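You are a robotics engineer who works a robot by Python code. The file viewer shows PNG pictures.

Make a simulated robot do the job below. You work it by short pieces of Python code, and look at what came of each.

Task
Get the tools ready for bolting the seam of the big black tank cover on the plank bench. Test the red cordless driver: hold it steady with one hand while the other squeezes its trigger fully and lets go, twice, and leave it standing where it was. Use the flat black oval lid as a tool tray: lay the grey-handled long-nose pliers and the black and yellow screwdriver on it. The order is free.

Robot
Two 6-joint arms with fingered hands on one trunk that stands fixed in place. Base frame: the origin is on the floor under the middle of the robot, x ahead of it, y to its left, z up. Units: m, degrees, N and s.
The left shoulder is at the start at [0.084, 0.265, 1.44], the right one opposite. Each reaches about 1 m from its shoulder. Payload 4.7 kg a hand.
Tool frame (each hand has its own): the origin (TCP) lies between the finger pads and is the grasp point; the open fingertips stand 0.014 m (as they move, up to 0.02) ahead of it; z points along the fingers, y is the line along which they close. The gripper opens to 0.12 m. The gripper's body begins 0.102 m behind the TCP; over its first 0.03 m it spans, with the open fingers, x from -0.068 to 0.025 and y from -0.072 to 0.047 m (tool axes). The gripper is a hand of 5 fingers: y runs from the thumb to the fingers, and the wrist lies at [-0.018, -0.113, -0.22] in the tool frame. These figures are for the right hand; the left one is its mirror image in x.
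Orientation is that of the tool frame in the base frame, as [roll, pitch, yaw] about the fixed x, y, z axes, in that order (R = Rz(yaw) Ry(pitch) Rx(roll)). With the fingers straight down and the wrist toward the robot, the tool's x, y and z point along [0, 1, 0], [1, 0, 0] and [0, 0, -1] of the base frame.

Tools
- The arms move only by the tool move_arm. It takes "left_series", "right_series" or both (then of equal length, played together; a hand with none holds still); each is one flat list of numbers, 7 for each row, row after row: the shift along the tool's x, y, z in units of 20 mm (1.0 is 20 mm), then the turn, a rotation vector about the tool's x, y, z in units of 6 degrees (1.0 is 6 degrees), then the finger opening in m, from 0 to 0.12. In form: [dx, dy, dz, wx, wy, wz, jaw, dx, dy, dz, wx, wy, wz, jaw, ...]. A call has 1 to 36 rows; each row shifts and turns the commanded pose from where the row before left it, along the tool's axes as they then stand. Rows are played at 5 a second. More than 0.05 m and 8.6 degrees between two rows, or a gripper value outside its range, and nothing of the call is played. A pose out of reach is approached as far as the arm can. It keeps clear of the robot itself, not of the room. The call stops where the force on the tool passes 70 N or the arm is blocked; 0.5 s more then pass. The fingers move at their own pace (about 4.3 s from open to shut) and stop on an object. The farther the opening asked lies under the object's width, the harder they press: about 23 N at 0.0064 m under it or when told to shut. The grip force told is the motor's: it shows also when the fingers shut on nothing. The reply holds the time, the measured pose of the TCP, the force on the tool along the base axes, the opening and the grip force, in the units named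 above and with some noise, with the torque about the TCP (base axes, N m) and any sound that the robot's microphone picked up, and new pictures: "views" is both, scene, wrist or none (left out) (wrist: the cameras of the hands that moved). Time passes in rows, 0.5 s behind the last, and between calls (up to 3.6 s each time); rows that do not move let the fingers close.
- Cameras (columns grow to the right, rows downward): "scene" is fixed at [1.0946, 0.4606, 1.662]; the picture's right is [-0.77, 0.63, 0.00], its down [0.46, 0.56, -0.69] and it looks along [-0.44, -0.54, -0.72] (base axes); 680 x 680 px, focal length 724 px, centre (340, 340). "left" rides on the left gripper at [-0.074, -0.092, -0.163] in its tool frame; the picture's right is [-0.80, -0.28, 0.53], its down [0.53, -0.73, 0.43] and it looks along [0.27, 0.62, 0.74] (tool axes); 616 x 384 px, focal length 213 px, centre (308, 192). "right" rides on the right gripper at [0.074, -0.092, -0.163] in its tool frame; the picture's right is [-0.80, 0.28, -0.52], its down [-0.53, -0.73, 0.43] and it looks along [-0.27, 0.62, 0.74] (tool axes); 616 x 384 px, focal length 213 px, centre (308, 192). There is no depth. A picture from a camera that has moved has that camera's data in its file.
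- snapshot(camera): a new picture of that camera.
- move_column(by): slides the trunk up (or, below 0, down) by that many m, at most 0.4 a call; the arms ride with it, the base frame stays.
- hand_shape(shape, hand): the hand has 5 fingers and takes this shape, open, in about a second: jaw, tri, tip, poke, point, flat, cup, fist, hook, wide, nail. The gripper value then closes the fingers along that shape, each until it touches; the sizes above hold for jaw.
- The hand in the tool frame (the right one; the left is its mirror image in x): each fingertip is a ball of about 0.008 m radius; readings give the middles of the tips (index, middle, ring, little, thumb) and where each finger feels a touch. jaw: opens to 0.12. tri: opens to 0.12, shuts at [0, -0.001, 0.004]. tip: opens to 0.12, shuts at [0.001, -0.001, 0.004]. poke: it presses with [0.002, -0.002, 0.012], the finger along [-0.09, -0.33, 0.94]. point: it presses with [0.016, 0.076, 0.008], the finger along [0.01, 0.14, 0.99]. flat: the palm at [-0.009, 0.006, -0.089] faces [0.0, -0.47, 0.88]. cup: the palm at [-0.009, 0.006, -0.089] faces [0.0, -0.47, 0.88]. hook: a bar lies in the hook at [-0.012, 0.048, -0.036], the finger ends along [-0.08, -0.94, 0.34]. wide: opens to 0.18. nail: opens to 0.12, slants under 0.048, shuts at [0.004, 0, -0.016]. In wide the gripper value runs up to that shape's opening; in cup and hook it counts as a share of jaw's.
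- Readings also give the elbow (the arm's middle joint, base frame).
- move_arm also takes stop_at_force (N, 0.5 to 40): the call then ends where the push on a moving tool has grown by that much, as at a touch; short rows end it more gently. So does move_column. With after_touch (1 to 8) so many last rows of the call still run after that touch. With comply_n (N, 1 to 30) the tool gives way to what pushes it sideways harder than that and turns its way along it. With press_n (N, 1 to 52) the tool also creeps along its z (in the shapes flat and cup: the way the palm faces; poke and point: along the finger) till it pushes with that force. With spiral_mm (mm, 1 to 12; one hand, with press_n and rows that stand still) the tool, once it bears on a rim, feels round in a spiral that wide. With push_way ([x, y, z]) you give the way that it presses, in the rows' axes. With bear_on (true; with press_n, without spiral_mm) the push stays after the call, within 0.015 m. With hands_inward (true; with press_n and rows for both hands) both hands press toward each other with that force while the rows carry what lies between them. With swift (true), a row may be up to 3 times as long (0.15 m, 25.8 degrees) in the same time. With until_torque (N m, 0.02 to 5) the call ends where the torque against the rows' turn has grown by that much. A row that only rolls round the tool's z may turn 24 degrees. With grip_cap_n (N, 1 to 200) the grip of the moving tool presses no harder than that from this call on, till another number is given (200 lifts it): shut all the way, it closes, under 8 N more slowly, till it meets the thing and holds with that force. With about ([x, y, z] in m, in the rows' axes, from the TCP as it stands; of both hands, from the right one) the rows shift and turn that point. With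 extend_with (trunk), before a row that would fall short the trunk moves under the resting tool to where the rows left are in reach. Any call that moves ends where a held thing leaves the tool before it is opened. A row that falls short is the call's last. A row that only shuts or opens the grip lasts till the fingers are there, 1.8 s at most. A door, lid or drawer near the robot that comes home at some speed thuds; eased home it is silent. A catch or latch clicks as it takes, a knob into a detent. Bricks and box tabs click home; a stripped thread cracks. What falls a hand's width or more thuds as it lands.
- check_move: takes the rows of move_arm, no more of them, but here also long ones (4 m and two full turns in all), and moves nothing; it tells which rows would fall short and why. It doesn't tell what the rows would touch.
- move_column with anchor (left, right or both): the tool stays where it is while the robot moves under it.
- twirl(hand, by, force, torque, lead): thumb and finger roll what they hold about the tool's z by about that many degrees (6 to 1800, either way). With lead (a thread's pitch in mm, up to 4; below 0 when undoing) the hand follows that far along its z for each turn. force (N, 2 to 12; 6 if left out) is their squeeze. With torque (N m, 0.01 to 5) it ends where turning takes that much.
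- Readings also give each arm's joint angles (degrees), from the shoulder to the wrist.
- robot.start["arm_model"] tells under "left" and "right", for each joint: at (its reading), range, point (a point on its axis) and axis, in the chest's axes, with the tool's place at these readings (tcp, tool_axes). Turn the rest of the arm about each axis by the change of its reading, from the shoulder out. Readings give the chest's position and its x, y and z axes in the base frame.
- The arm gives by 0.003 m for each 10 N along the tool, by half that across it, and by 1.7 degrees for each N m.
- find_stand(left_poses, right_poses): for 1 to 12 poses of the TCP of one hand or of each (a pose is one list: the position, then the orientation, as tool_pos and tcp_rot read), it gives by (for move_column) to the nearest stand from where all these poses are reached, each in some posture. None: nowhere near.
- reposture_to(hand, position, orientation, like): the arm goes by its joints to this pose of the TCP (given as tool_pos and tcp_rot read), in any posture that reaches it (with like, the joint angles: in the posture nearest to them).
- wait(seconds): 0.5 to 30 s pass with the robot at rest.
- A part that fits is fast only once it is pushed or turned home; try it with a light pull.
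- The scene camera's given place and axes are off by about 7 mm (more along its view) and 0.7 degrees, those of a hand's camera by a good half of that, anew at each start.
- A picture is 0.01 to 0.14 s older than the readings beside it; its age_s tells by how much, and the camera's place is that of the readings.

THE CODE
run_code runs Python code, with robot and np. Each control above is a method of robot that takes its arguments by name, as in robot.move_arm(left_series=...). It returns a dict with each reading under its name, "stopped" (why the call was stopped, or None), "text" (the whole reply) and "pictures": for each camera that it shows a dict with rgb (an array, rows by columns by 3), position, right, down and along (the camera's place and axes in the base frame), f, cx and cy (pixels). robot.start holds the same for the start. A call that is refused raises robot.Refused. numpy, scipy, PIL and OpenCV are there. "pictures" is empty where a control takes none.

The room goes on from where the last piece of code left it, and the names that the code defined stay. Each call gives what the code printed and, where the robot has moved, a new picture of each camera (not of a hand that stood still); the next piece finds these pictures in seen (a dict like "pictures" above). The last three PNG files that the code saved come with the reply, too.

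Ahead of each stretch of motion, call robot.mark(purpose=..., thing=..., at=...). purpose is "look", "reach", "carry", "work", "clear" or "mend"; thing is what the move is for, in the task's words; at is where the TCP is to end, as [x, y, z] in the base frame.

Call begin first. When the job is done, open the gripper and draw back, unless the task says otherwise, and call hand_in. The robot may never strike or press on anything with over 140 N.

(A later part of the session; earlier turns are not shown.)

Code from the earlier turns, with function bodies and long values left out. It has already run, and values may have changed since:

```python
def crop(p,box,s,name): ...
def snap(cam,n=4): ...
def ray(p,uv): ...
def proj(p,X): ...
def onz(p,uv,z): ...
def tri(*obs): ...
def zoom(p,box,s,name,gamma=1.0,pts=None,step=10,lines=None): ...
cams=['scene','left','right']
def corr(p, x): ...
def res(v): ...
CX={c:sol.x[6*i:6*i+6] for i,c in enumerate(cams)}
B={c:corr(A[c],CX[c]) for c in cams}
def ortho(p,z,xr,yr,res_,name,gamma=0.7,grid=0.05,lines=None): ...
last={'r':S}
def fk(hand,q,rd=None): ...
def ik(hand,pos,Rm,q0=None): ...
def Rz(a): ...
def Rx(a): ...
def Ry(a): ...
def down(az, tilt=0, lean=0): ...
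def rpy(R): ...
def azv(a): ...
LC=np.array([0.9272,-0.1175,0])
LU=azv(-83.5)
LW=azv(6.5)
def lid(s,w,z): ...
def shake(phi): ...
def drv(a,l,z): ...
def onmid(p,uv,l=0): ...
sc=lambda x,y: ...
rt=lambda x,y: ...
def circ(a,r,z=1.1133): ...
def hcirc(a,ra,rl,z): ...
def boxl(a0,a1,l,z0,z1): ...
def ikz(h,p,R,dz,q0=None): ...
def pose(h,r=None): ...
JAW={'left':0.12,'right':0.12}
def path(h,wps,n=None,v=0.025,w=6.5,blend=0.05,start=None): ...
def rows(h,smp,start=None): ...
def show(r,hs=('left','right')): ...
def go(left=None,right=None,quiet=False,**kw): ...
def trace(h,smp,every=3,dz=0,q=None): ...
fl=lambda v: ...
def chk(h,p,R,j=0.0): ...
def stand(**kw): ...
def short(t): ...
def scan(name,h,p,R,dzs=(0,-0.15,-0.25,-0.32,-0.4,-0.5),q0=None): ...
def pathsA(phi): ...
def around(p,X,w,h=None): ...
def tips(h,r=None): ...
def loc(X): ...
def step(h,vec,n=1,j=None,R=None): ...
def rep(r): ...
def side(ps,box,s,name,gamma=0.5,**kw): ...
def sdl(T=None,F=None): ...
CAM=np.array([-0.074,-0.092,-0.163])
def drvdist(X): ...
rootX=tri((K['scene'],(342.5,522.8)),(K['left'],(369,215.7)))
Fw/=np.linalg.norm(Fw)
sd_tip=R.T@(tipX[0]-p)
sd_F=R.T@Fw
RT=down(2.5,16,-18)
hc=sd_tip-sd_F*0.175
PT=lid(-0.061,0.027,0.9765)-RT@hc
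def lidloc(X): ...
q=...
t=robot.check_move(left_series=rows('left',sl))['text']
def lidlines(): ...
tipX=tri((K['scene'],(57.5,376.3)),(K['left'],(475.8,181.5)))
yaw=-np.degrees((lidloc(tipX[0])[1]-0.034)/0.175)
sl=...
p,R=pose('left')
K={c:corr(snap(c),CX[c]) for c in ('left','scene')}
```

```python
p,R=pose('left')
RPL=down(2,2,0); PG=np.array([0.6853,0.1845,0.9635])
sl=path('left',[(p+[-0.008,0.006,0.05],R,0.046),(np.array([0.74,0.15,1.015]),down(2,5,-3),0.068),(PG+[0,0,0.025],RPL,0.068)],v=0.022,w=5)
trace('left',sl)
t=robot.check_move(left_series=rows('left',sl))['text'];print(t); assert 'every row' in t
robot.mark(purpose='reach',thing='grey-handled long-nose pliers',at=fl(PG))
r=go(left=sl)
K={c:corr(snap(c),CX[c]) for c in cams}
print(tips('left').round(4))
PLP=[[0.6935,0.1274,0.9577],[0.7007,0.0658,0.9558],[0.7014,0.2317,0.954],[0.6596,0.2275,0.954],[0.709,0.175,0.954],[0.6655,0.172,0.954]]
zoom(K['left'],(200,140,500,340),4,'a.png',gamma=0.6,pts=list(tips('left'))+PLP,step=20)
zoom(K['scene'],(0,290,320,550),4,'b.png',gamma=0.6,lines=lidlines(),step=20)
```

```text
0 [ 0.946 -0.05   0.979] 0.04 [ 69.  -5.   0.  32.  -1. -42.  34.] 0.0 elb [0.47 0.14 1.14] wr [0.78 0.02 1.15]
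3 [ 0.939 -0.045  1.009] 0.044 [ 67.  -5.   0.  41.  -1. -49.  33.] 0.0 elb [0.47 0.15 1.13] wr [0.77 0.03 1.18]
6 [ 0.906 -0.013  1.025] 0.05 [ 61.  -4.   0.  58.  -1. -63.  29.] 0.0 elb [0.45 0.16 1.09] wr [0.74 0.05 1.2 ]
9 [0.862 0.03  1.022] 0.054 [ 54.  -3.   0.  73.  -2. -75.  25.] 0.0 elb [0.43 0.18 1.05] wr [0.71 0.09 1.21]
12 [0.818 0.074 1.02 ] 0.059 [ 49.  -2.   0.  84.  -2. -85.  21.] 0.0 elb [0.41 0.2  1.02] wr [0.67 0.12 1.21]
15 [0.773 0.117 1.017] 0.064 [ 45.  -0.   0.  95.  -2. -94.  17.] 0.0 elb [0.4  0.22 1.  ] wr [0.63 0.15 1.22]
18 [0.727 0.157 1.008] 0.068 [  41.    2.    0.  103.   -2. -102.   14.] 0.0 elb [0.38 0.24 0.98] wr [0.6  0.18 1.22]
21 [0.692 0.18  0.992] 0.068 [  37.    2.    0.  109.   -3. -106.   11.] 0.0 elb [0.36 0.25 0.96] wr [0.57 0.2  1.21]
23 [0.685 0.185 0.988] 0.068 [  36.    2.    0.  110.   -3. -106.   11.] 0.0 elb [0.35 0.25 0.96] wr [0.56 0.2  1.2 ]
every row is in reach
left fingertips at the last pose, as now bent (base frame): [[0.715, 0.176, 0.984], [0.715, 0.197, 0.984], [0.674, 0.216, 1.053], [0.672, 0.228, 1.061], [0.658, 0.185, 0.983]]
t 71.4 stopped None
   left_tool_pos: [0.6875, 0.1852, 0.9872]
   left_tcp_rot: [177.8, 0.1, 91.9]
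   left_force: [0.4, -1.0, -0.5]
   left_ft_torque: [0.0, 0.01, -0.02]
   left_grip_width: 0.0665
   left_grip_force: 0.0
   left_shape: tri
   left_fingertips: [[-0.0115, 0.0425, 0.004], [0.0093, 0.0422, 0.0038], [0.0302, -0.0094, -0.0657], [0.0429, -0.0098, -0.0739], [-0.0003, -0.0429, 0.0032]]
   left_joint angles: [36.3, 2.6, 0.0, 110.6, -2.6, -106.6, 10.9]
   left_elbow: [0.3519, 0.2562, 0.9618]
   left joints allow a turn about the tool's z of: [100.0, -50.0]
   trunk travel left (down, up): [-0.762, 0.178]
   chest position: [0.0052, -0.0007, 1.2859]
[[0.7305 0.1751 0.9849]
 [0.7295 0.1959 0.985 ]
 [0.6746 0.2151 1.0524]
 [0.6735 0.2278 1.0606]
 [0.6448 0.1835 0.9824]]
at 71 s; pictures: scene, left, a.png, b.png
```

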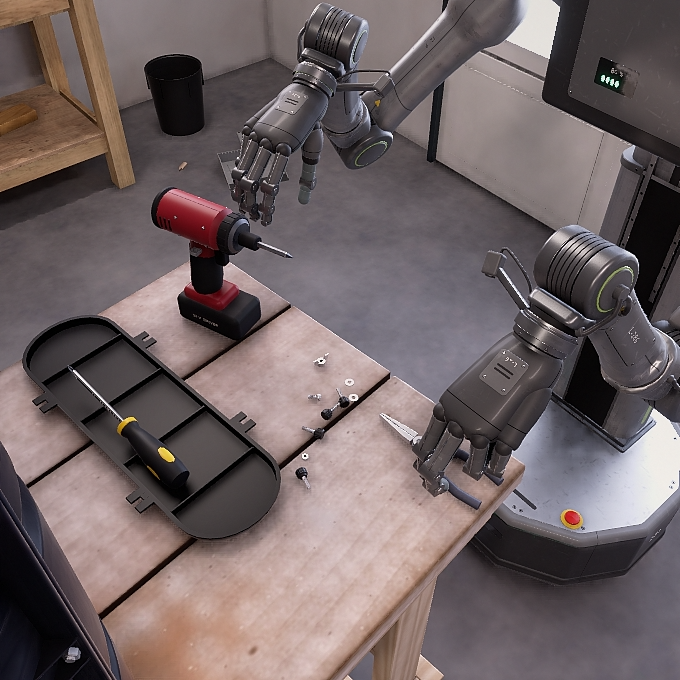

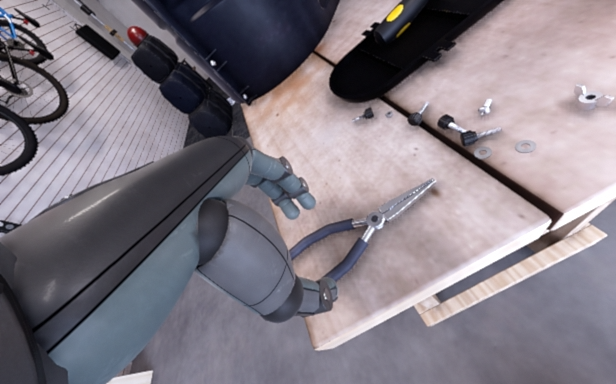

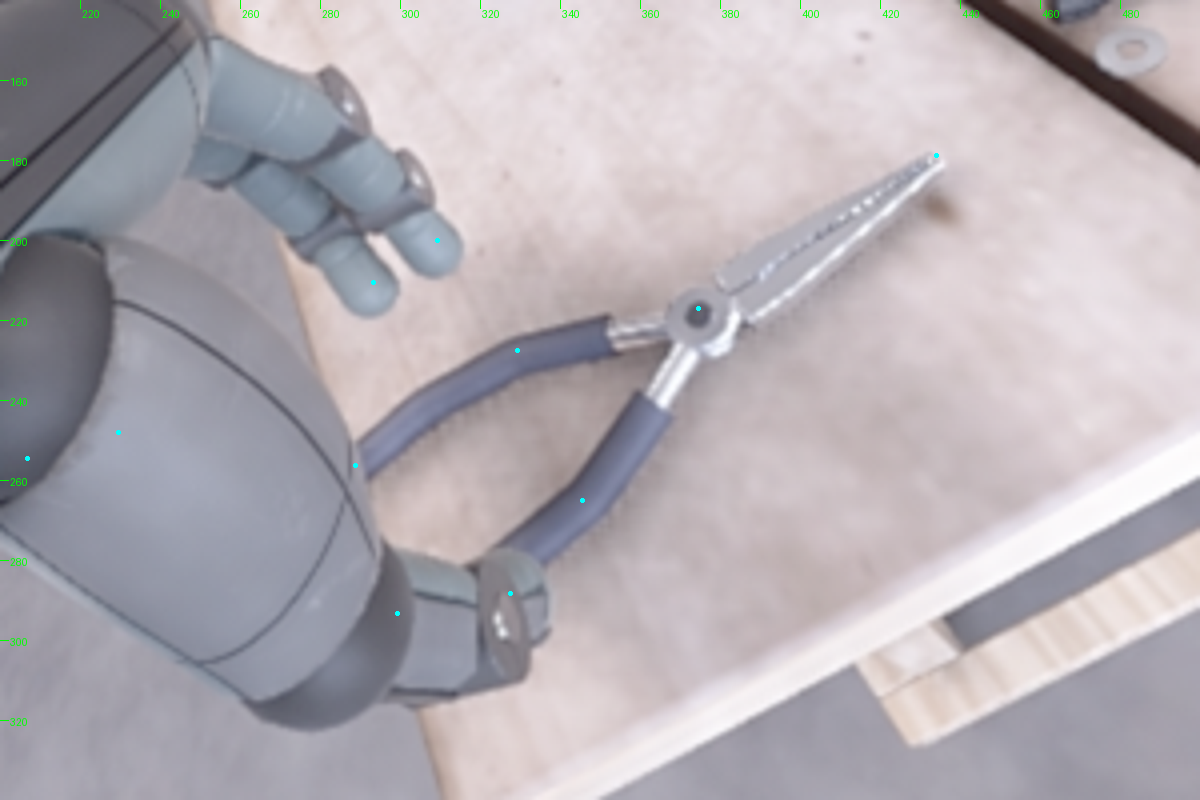

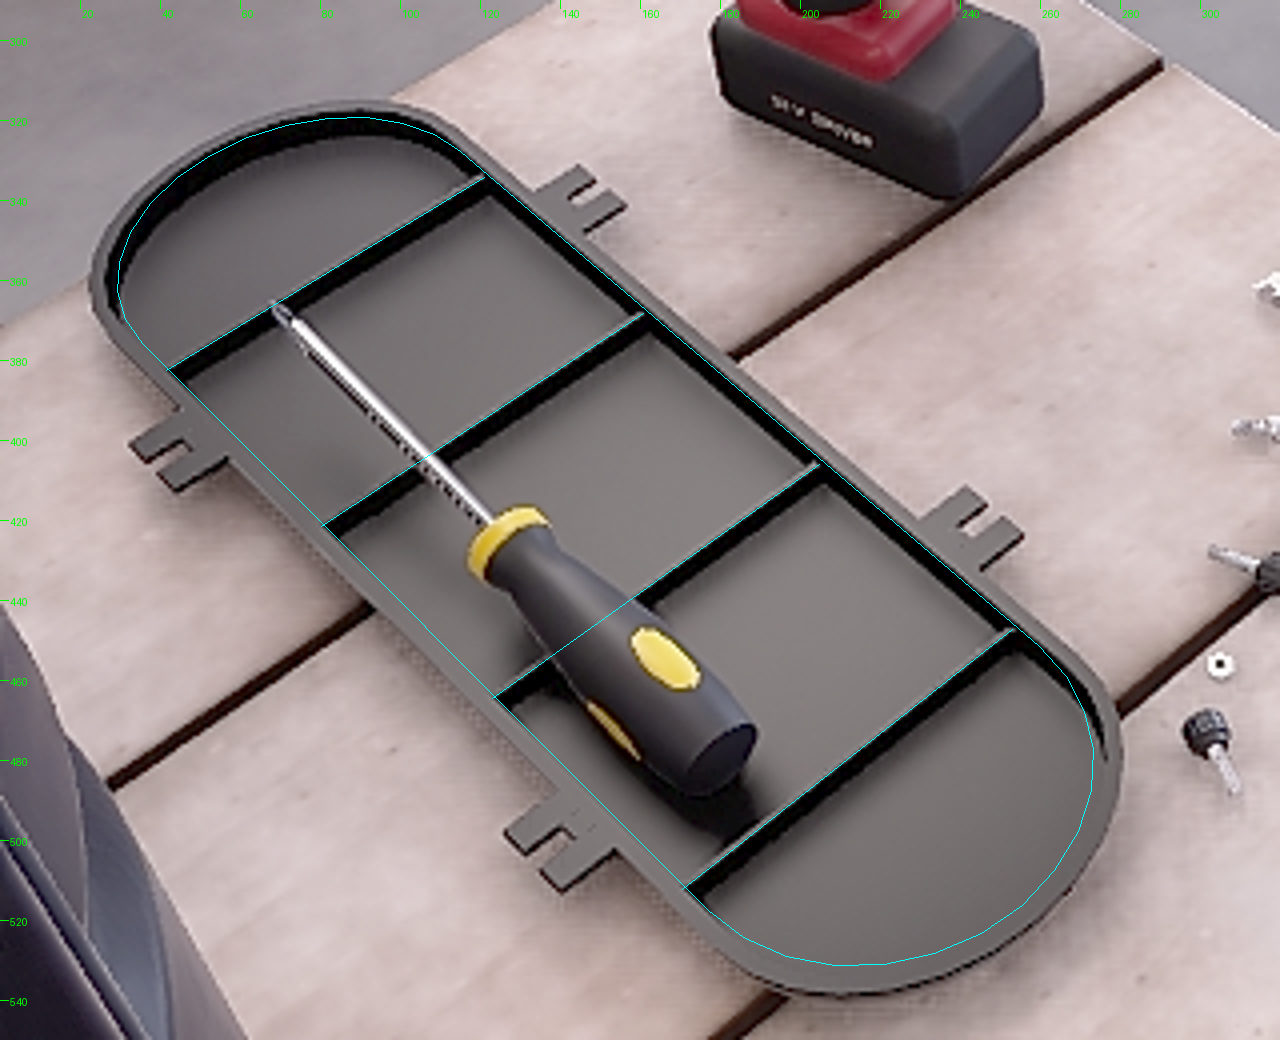

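```python
p,R=pose('left'); RPL=down(2,-0.2,0)
sl=path('left',[(np.array([0.6848,0.185,0.968]),RPL,0.068)],n=5)+[(np.array([0.6848,0.185,z]),RPL,0.068) for z in np.arange(0.9665,0.957,-0.0015)]
r=go(left=sl,stop_at_force=4)
print(tips('left').round(4))
assert r['stopped'] is not None
r=go(left=[0,0,0,0,0,0,0.04]*2,grip_cap_n=12,press_n=3)
print(tips('left').round(4))
K={c:corr(snap(c),CX[c]) for c in cams}
zoom(K['left'],(250,150,480,310),5,'a.png',gamma=0.6,pts=list(tips('left'))+PLP,step=20)
zoom(K['right'],(0,0,160,100),7,'b.png',gamma=0.6,pts=list(tips('left'))+PLP,step=20)
zoom(K['scene'],(360,390,540,540),6,'c.png',gamma=0.6,pts=list(tips('left'))+PLP,step=20)
```

```text
t 74.2 stopped stopped in row 11 (left hand): the force on the tool changed by as much as was asked; the commanded pose now lies on the row's line, as far along as the tool got
   left_tool_pos: [0.6849, 0.1869, 0.9653]
   left_tcp_rot: [-179.8, -0.1, 92.1]
   left_force: [0.3, -0.1, 2.1]
   left_ft_torque: [0.02, -0.06, -0.04]
   left_grip_width: 0.0666
   left_grip_force: 0.1
   left_shape: tri
   left_fingertips: [[-0.0096, 0.0419, 0.0041], [0.0102, 0.042, 0.0044], [0.0302, -0.0094, -0.0657], [0.0429, -0.0098, -0.0739], [-0.0003, -0.0429, 0.0032]]
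   left_touch: [-, [0.0144, 0.0416, 0.0134], -, -, -]
   left_joint angles: [35.0, 1.9, 0.0, 108.6, -3.0, -105.6, 10.3]
   left_elbow: [0.3434, 0.2516, 0.9507]
   left joints allow a turn about the tool's z of: [100.0, -50.0]
   trunk travel left (down, up): [-0.762, 0.178]
   chest position: [0.0051, -0.0008, 1.2859]
   stopped in row 11 (left hand): the force on the tool changed by as much as was asked; the commanded pose now lies on the row's line, as far along as the tool got
[[0.7271 0.1788 0.961 ]
 [0.7265 0.1986 0.9608]
 [0.6746 0.2166 1.0311]
 [0.6738 0.2293 1.0393]
 [0.642  0.185  0.9622]]
t 75.7 stopped None
   left_tool_pos: [0.6848, 0.1874, 0.9656]
   left_tcp_rot: [-179.8, -0.1, 92.1]
   left_force: [0.8, -0.3, 3.3]
   left_mean force: [-0.19, -0.27, 2.79]
   left_ft_torque: [-0.02, -0.01, 0.05]
   left_grip_width: 0.0492
   left_grip_force: 5.0
   left_shape: tri
   left_fingertips: [[-0.01, 0.033, 0.0045], [0.0099, 0.0335, 0.0052], [0.0291, -0.0079, -0.0731], [0.0428, -0.0077, -0.0805], [-0.0002, -0.0344, 0.0041]]
   left_touch: [[-0.0109, 0.0274, 0.0074], [0.0105, 0.0275, 0.0074], -, -, [0.0012, -0.0282, 0.0071]]
   left_joint angles: [35.0, 2.0, 0.0, 108.5, -2.9, -105.6, 10.4]
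   left_elbow: [0.3481, 0.254, 0.9533]
   left joints allow a turn about the tool's z of: [100.0, -50.0]
   trunk travel left (down, up): [-0.762, 0.178]
   chest position: [0.0048, -0.001, 1.286]
[[0.7181 0.1786 0.961 ]
 [0.7179 0.1985 0.9603]
 [0.6761 0.2161 1.0388]
 [0.6758 0.2298 1.0462]
 [0.6504 0.1859 0.9616]]
at 76 s; pictures: scene, left, a.png, b.png, c.png
```

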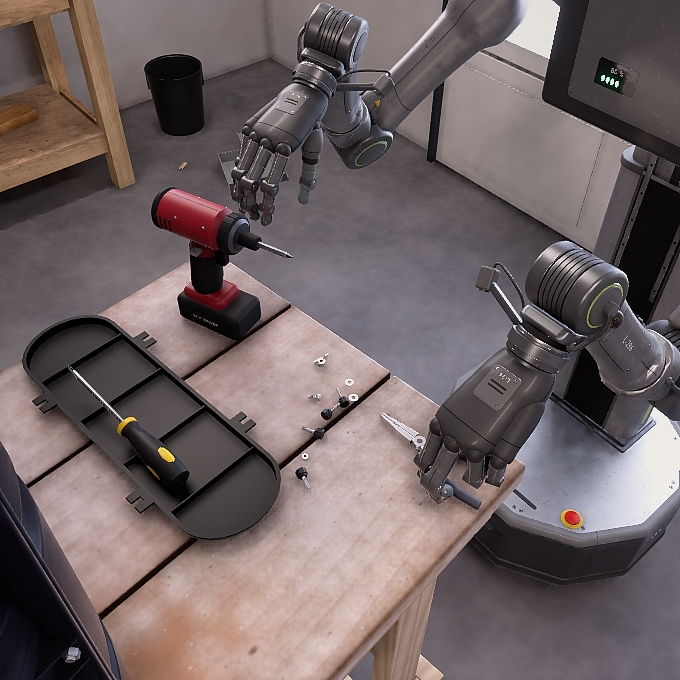

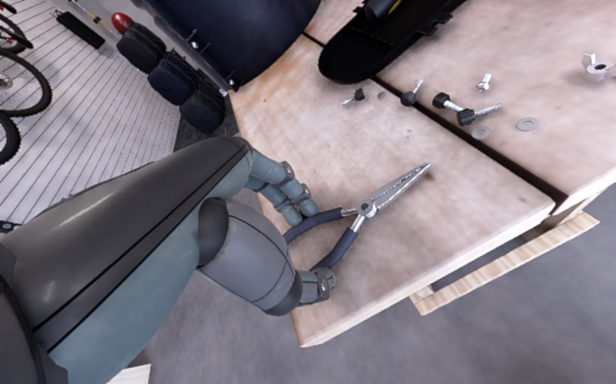

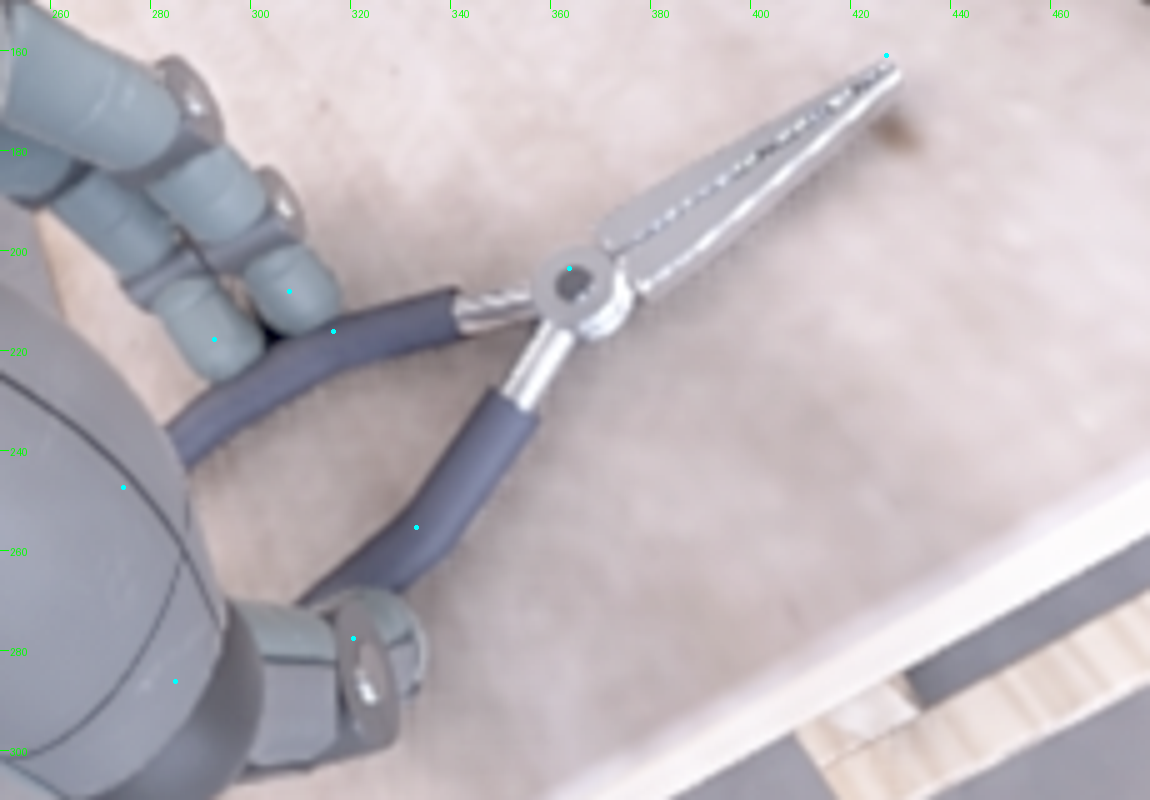

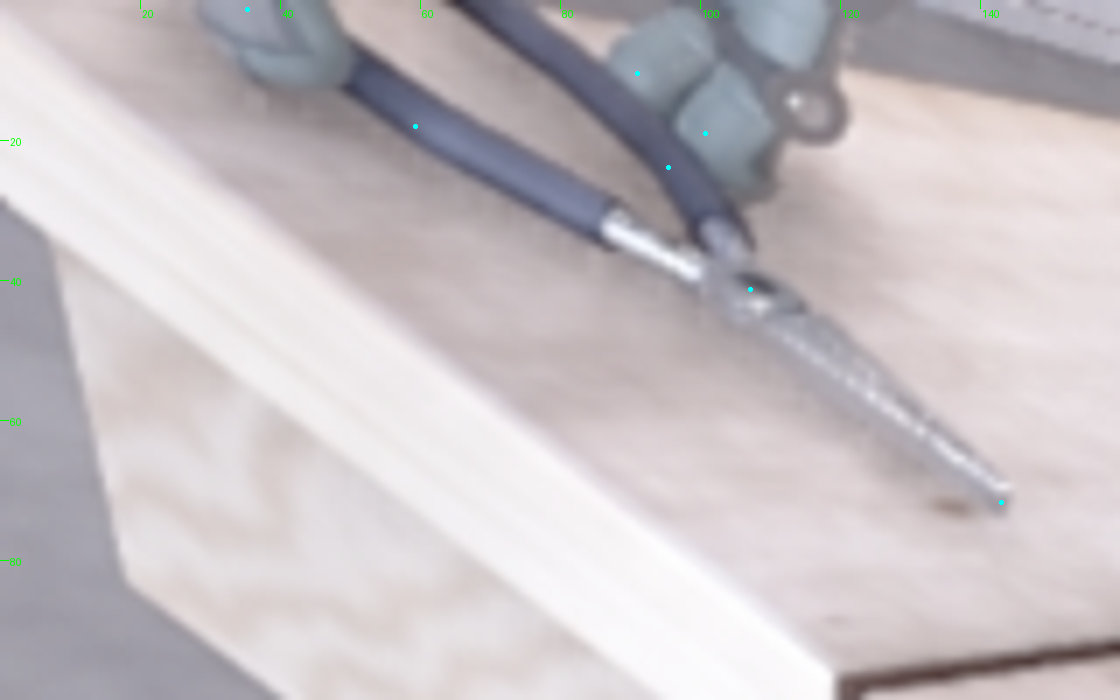

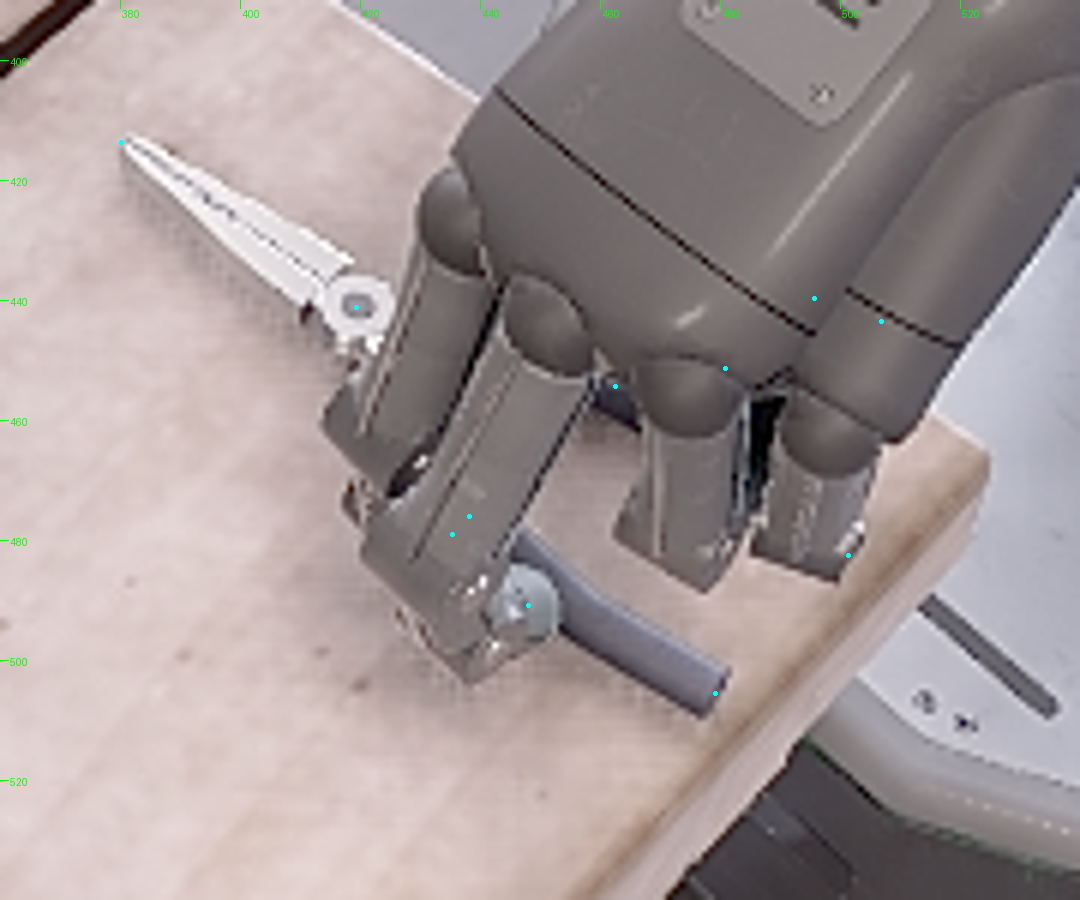

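```python
p,R=pose('left'); pl_in=(np.array(PLP)+[-0.001,0.001,0.001]-p)@R
robot.mark(purpose='carry',thing='grey-handled long-nose pliers',at=fl(lid(-0.135,-0.016,0.976)))
r=go(left=step('left',[0,0,0.004],1)+step('left',[0,0,0.014],2))
K2={c:corr(snap(c),CX[c]) for c in cams}
p,R=pose('left');Pn=list(pl_in@R.T+p)
zoom(K2['left'],(250,150,480,310),5,'a.png',gamma=0.6,pts=list(tips('left'))+Pn,step=20)
zoom(K2['right'],(0,0,160,100),7,'b.png',gamma=0.6,pts=list(tips('left'))+Pn,step=20)
zoom(K2['scene'],(360,390,540,540),6,'c.png',gamma=0.6,pts=list(tips('left'))+Pn,step=20)
```

```text
t 76.7 stopped stopped in row 3 (left hand): the held thing left the tool; the commanded pose is now the measured one
   left_tool_pos: [0.6851, 0.1852, 0.9803]
   left_tcp_rot: [-179.7, -0.1, 92.1]
   left_force: [0.6, 0.1, -0.4]
   left_ft_torque: [0.02, -0.02, 0.02]
   left_grip_width: 0.0394
   left_grip_force: 0.0
   left_shape: tri
   left_fingertips: [[-0.0104, 0.0269, 0.0051], [0.0104, 0.0285, 0.0044], [0.0309, -0.0085, -0.0699], [0.044, -0.0093, -0.0769], [0.0005, -0.0247, 0.0037]]
   left_joint angles: [36.7, 2.6, 0.0, 109.2, -2.3, -108.0, 10.9]
   left_elbow: [0.3567, 0.2541, 0.9598]
   left joints allow a turn about the tool's z of: [100.0, -50.0]
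   trunk travel left (down, up): [-0.762, 0.178]
   chest position: [0.0053, -0.0008, 1.2859]
   stopped in row 3 (left hand): the held thing left the tool; the commanded pose is now the measured one
at 77 s; pictures: scene, left, a.png, b.png, c.png
```

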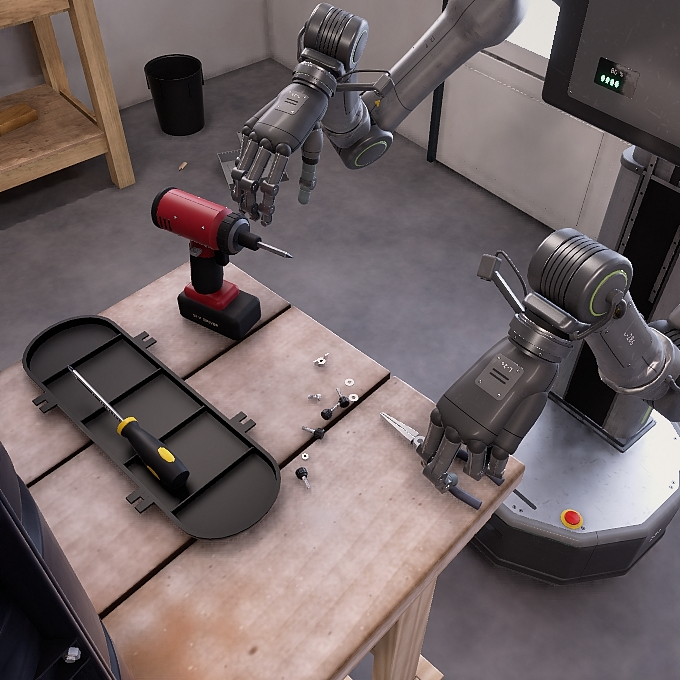

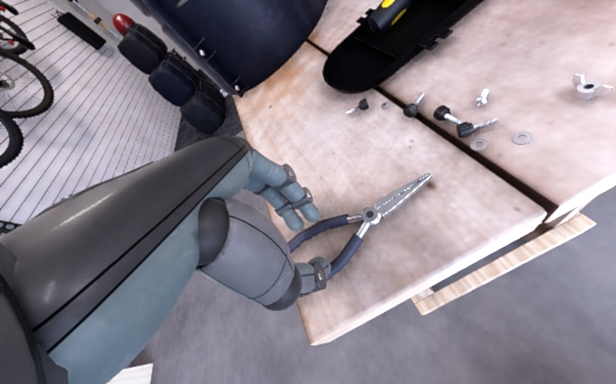

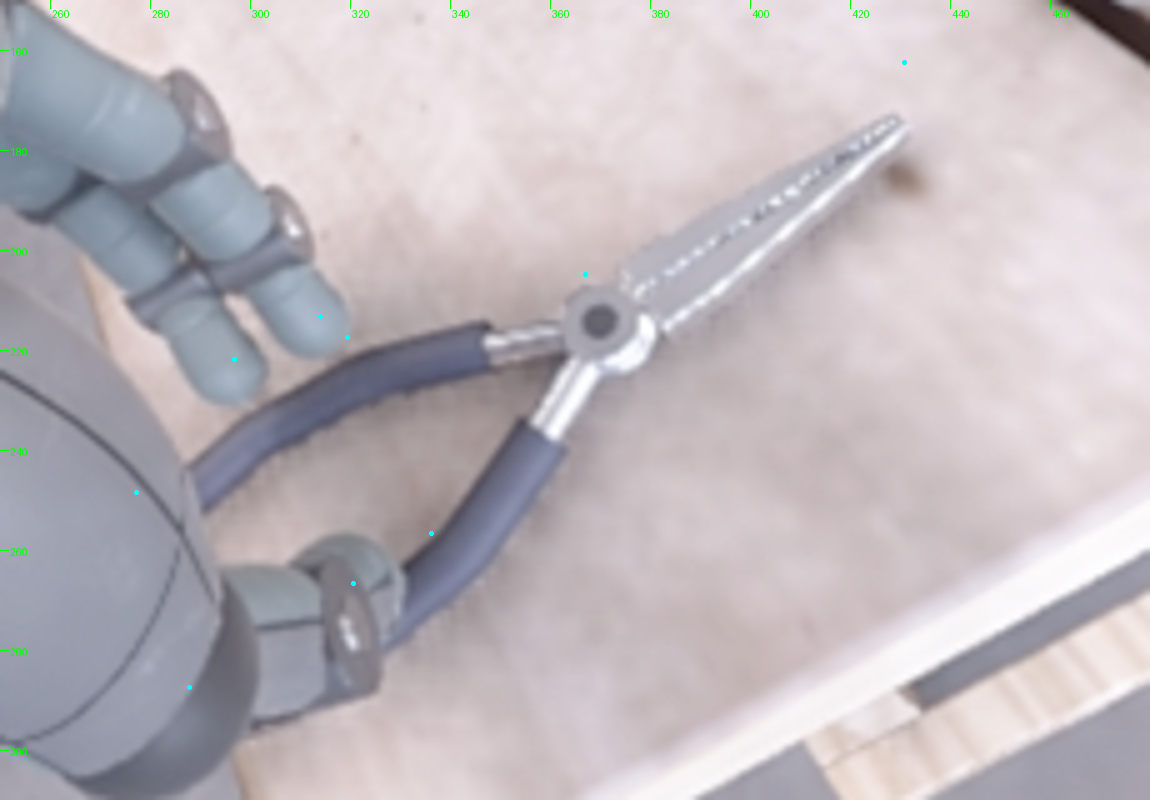

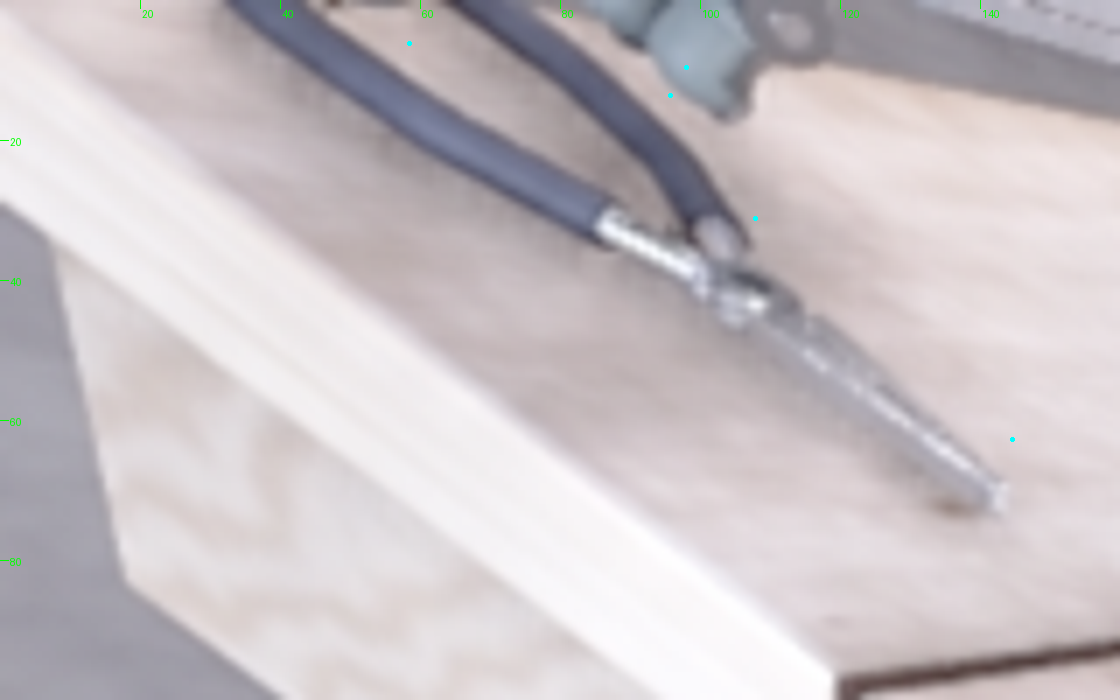

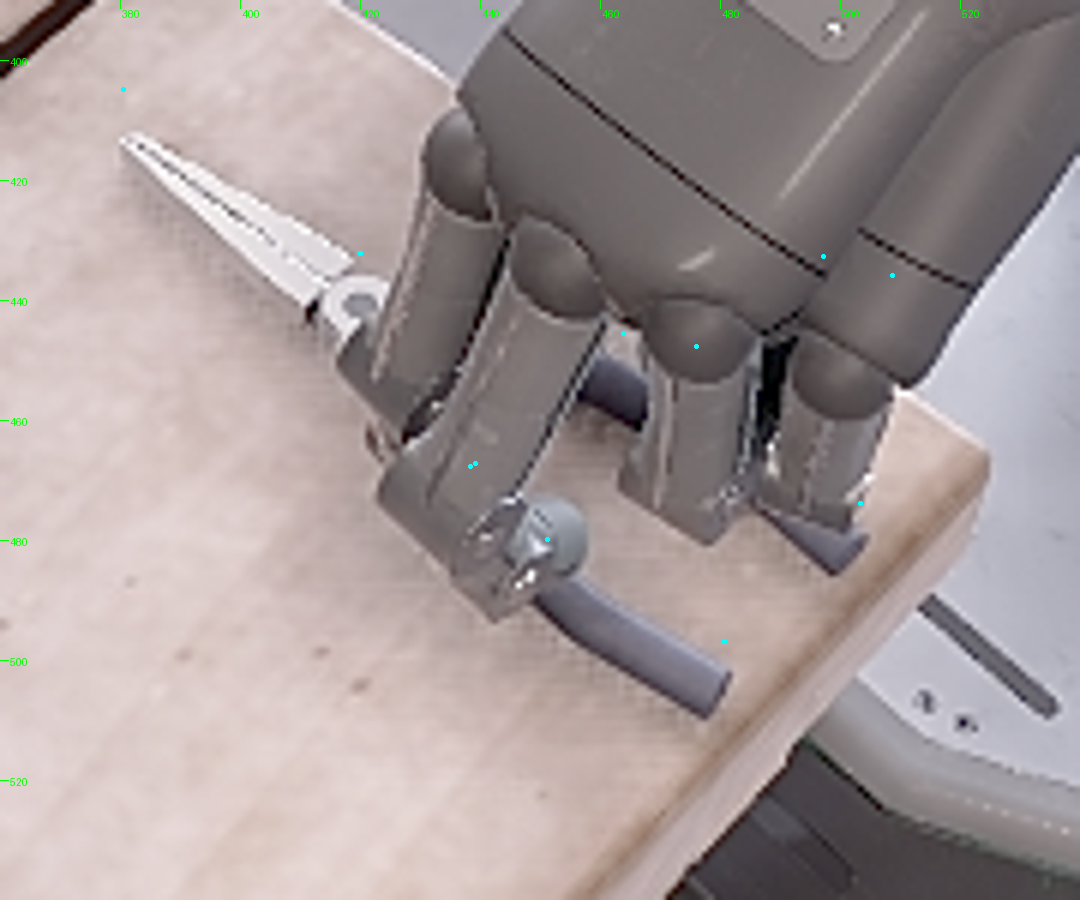

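```python
print(tri((K2['left'],(250+600/5,150+320/5)),(K2['scene'],(360+360/6,390+302/6))),tri((K2['left'],(250+906/5,150+122/5)),(K2['scene'],(360+127/6,390+139/6)),(K2['right'],(1003/7,495/7))))
PIV=np.array([0.6925,0.1277,0.955]);PA=azv(97)
NG=PIV+PA*0.028; RPL=down(7,0,0)
robot.mark(purpose='mend',thing='grey-handled long-nose pliers',at=fl(NG))
r=go(left=path('left',[(np.array([NG[0],NG[1]+0.006,0.99]),RPL,0.05)],n=4),quiet=True)
r=robot.hand_shape(shape='nail',hand='left'); last['r']=r; print(r['left_grip_width'],r['left_fingertips'])
JAW['left']=0.046
r=go(left=path('left',[(np.array([NG[0]-0.0005,NG[1]+0.004,0.975]),RPL,0.046)],n=14))
print(tips('left').round(4))
K={c:corr(snap(c),CX[c]) for c in cams}
pts=list(tips('left'))+[NG]
zoom(K['left'],(250,150,480,310),5,'a.png',gamma=0.6,pts=pts,step=20)
zoom(K['right'],(0,0,160,100),7,'b.png',gamma=0.6,pts=pts,step=20)
zoom(K['scene'],(360,390,540,540),6,'c.png',gamma=0.6,pts=pts,step=20)
```

```text
(array([0.6919, 0.1283, 0.9583]), [[0.6, -1.0], [0.9, 0.4]]) (array([0.6996, 0.0664, 0.9568]), [[-0.4, -1.8], [0.1, -0.0], [-1.1, 0.2]])
0.1142 [[-0.0013, 0.0665, 0.0042], [0.0113, -0.0042, -0.0518], [0.0303, -0.0079, -0.066], [0.0437, -0.01, -0.0727], [-0.0006, -0.0697, 0.0022]]
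t 84.2 stopped None
   left_tool_pos: [0.6888, 0.1593, 0.976]
   left_tcp_rot: [179.9, 0.0, 97.1]
   left_force: [0.7, 1.0, 0.8]
   left_ft_torque: [0.01, -0.02, -0.02]
   left_grip_width: 0.0454
   left_grip_force: 0.1
   left_shape: nail
   left_fingertips: [[-0.0012, 0.0318, -0.0146], [0.01, -0.0038, -0.0561], [0.0303, -0.0079, -0.066], [0.0442, -0.0108, -0.074], [-0.0014, -0.0323, -0.016]]
   left_joint angles: [37.0, -3.0, 0.0, 107.6, -11.3, -106.6, 12.6]
   left_elbow: [0.3508, 0.2142, 0.9603]
   left joints allow a turn about the tool's z of: [110.0, -50.0]
   trunk travel left (down, up): [-0.762, 0.178]
   chest position: [0.0053, -0.0009, 1.2859]
[[0.7205 0.162  0.9907]
 [0.6837 0.1687 1.0321]
 [0.6771 0.1884 1.042 ]
 [0.6725 0.2018 1.05  ]
 [0.6569 0.1539 0.9919]]
at 84 s; pictures: scene, left, a.png, b.png, c.png
```

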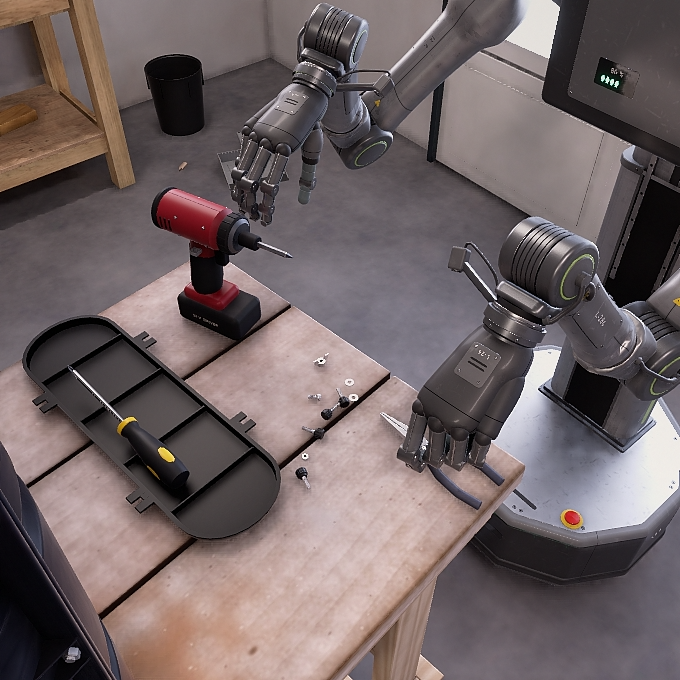

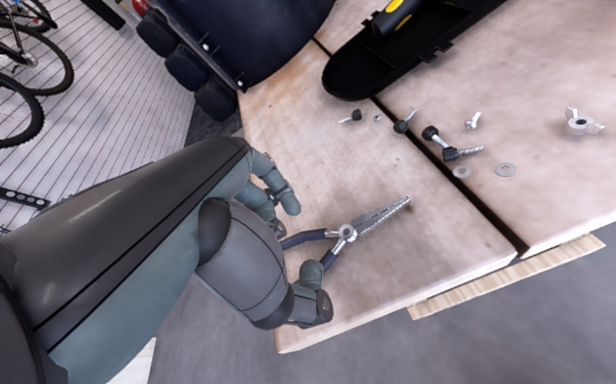

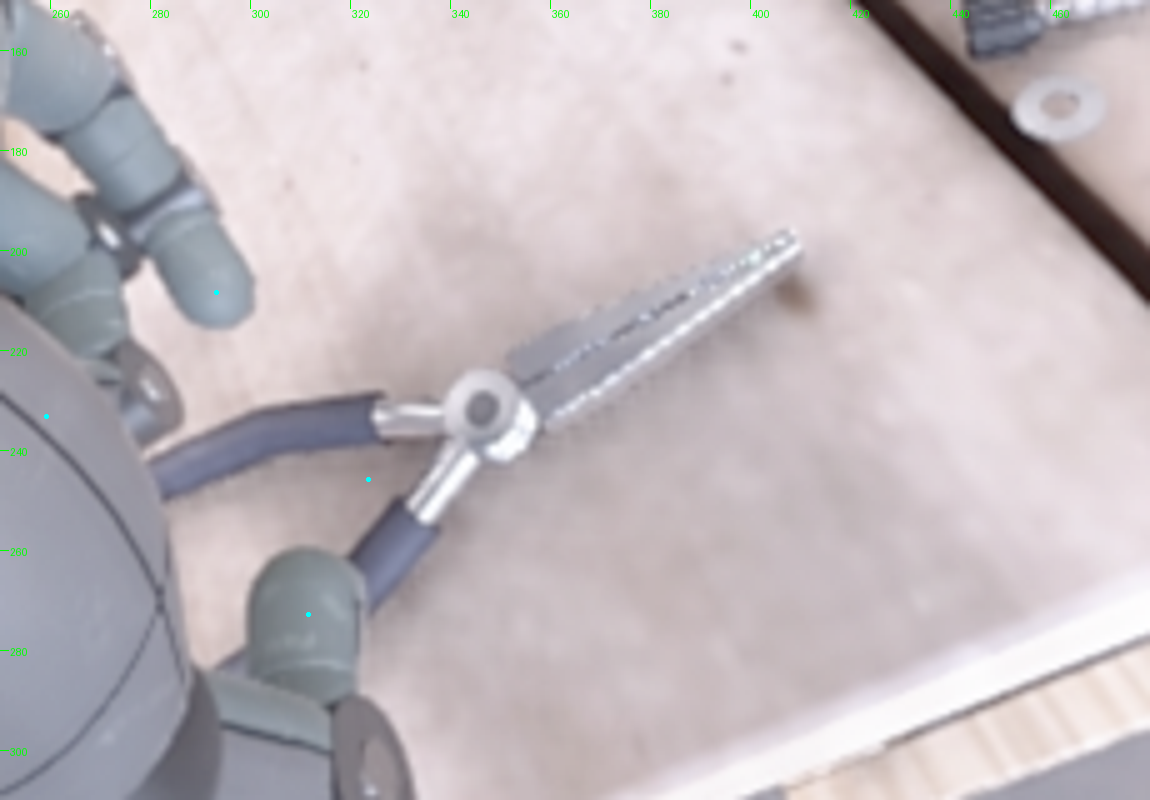

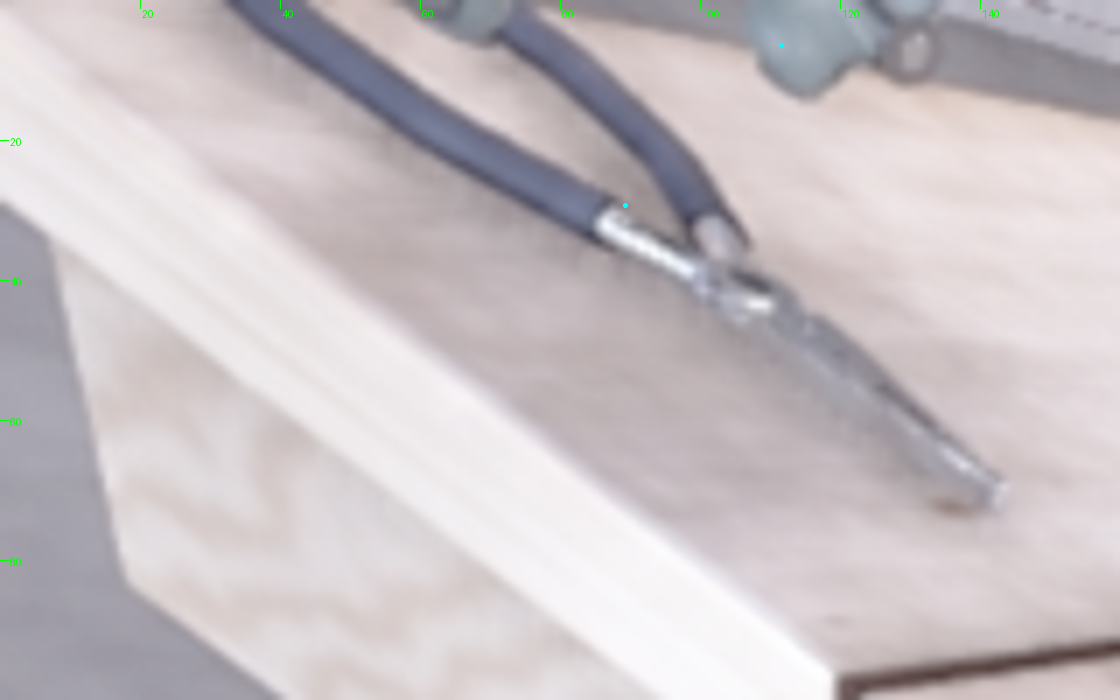

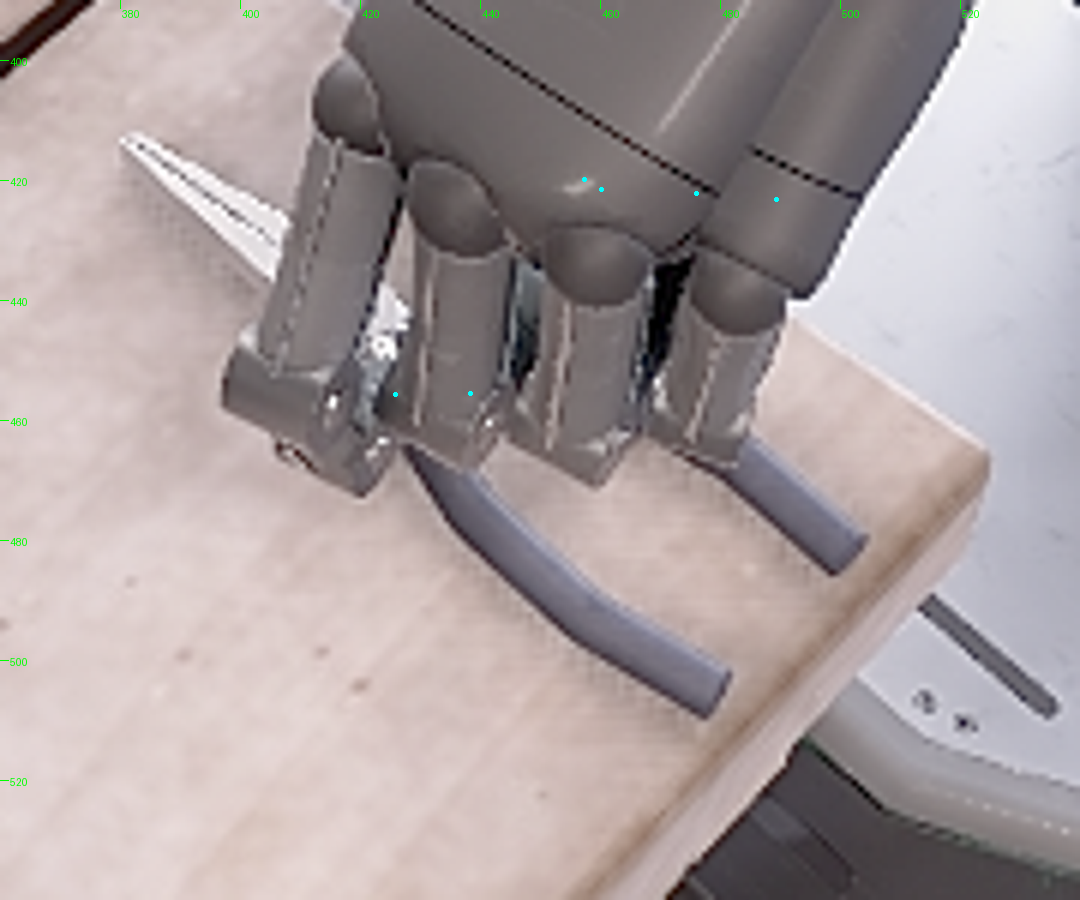

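```python
xy=[0.688,0.1572]
robot.mark(purpose='mend',thing='grey-handled long-nose pliers',at=xy+[0.944])
RPL=down(7,0.6,0)
sl=path('left',[(np.array(xy+[0.95]),RPL,0.046)],n=6)+[(np.array(xy+[z]),RPL,0.046) for z in np.arange(0.9485,0.936,-0.0015)]
r=go(left=sl,stop_at_force=3)
tp=tips('left');print(tp.round(4))
if r['stopped'] is not None and max(tp[0,2],tp[4,2])<0.9635:
    r=go(left=[0,0,0,0,0,0,0.0]*2,grip_cap_n=7,press_n=3)
    print(tips('left').round(4))
K={c:corr(snap(c),CX[c]) for c in cams}
pts=list(tips('left'))+[NG]
zoom(K['left'],(250,150,480,310),5,'a.png',gamma=0.6,pts=pts,step=20)
zoom(K['right'],(0,0,160,100),7,'b.png',gamma=0.6,pts=pts,step=20)
zoom(K['scene'],(360,390,540,540),6,'c.png',gamma=0.6,pts=pts,step=20)
```

```text
t 87.4 stopped stopped in row 13 (left hand): the force on the tool changed by as much as was asked; the commanded pose now lies on the row's line, as far along as the tool got
   left_tool_pos: [0.6902, 0.1571, 0.9445]
   left_tcp_rot: [179.2, -0.2, 97.2]
   left_force: [0.6, -0.5, 0.9]
   left_ft_torque: [0.05, -0.02, 0.05]
   left_grip_width: 0.0461
   left_grip_force: 0.0
   left_shape: nail
   left_fingertips: [[-0.0012, 0.0318, -0.0146], [0.01, -0.0038, -0.0561], [0.0303, -0.0079, -0.066], [0.0442, -0.0108, -0.074], [-0.0015, -0.0333, -0.0152]]
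   left_touch: [[-0.0065, 0.0276, -0.0063], -, -, -, -]
   left_joint angles: [33.7, -4.6, 0.0, 106.0, -12.9, -101.1, 11.9]
   left_elbow: [0.3293, 0.204, 0.9463]
   left joints allow a turn about the tool's z of: [110.0, -30.0]
   trunk travel left (down, up): [-0.762, 0.178]
   chest position: [0.0051, -0.0009, 1.2859]
   stopped in row 13 (left hand): the force on the tool changed by as much as was asked; the commanded pose now lies on the row's line, as far along as the tool got
[[0.7217 0.1598 0.9595]
 [0.6844 0.1663 1.0006]
 [0.6777 0.1858 1.0105]
 [0.673  0.1992 1.0185]
 [0.6571 0.1514 0.9592]]
t 89.7 stopped None
   left_tool_pos: [0.6897, 0.1573, 0.9443]
   left_tcp_rot: [179.2, 0.0, 97.1]
   left_force: [-0.6, -0.9, 2.7]
   left_mean force: [-1.3, -0.16, 3.49]
   left_ft_torque: [-0.03, -0.01, 0.0]
   left_grip_width: 0.0317
   left_grip_force: 6.8
   left_shape: nail
   left_fingertips: [[-0.0027, 0.0234, -0.0148], [0.0096, -0.003, -0.0685], [0.0299, -0.0063, -0.0765], [0.0436, -0.0069, -0.0829], [-0.0012, -0.0271, -0.0156]]
   left_touch: [[-0.001, 0.0181, -0.0105], -, -, -, [-0.0003, -0.0205, -0.0136]]
   left_joint angles: [33.6, -4.6, 0.0, 106.0, -12.8, -101.1, 11.9]
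   left_elbow: [0.3287, 0.2067, 0.9458]
   left joints allow a turn about the tool's z of: [110.0, -30.0]
   trunk travel left (down, up): [-0.762, 0.178]
   chest position: [0.0042, -0.0016, 1.2854]
[[0.713  0.1575 0.9594]
 [0.6846 0.1663 1.0128]
 [0.6787 0.1861 1.0207]
 [0.6763 0.1996 1.0271]
 [0.6627 0.1527 0.9595]]
at 90 s; pictures: scene, left, a.png, b.png, c.png
```

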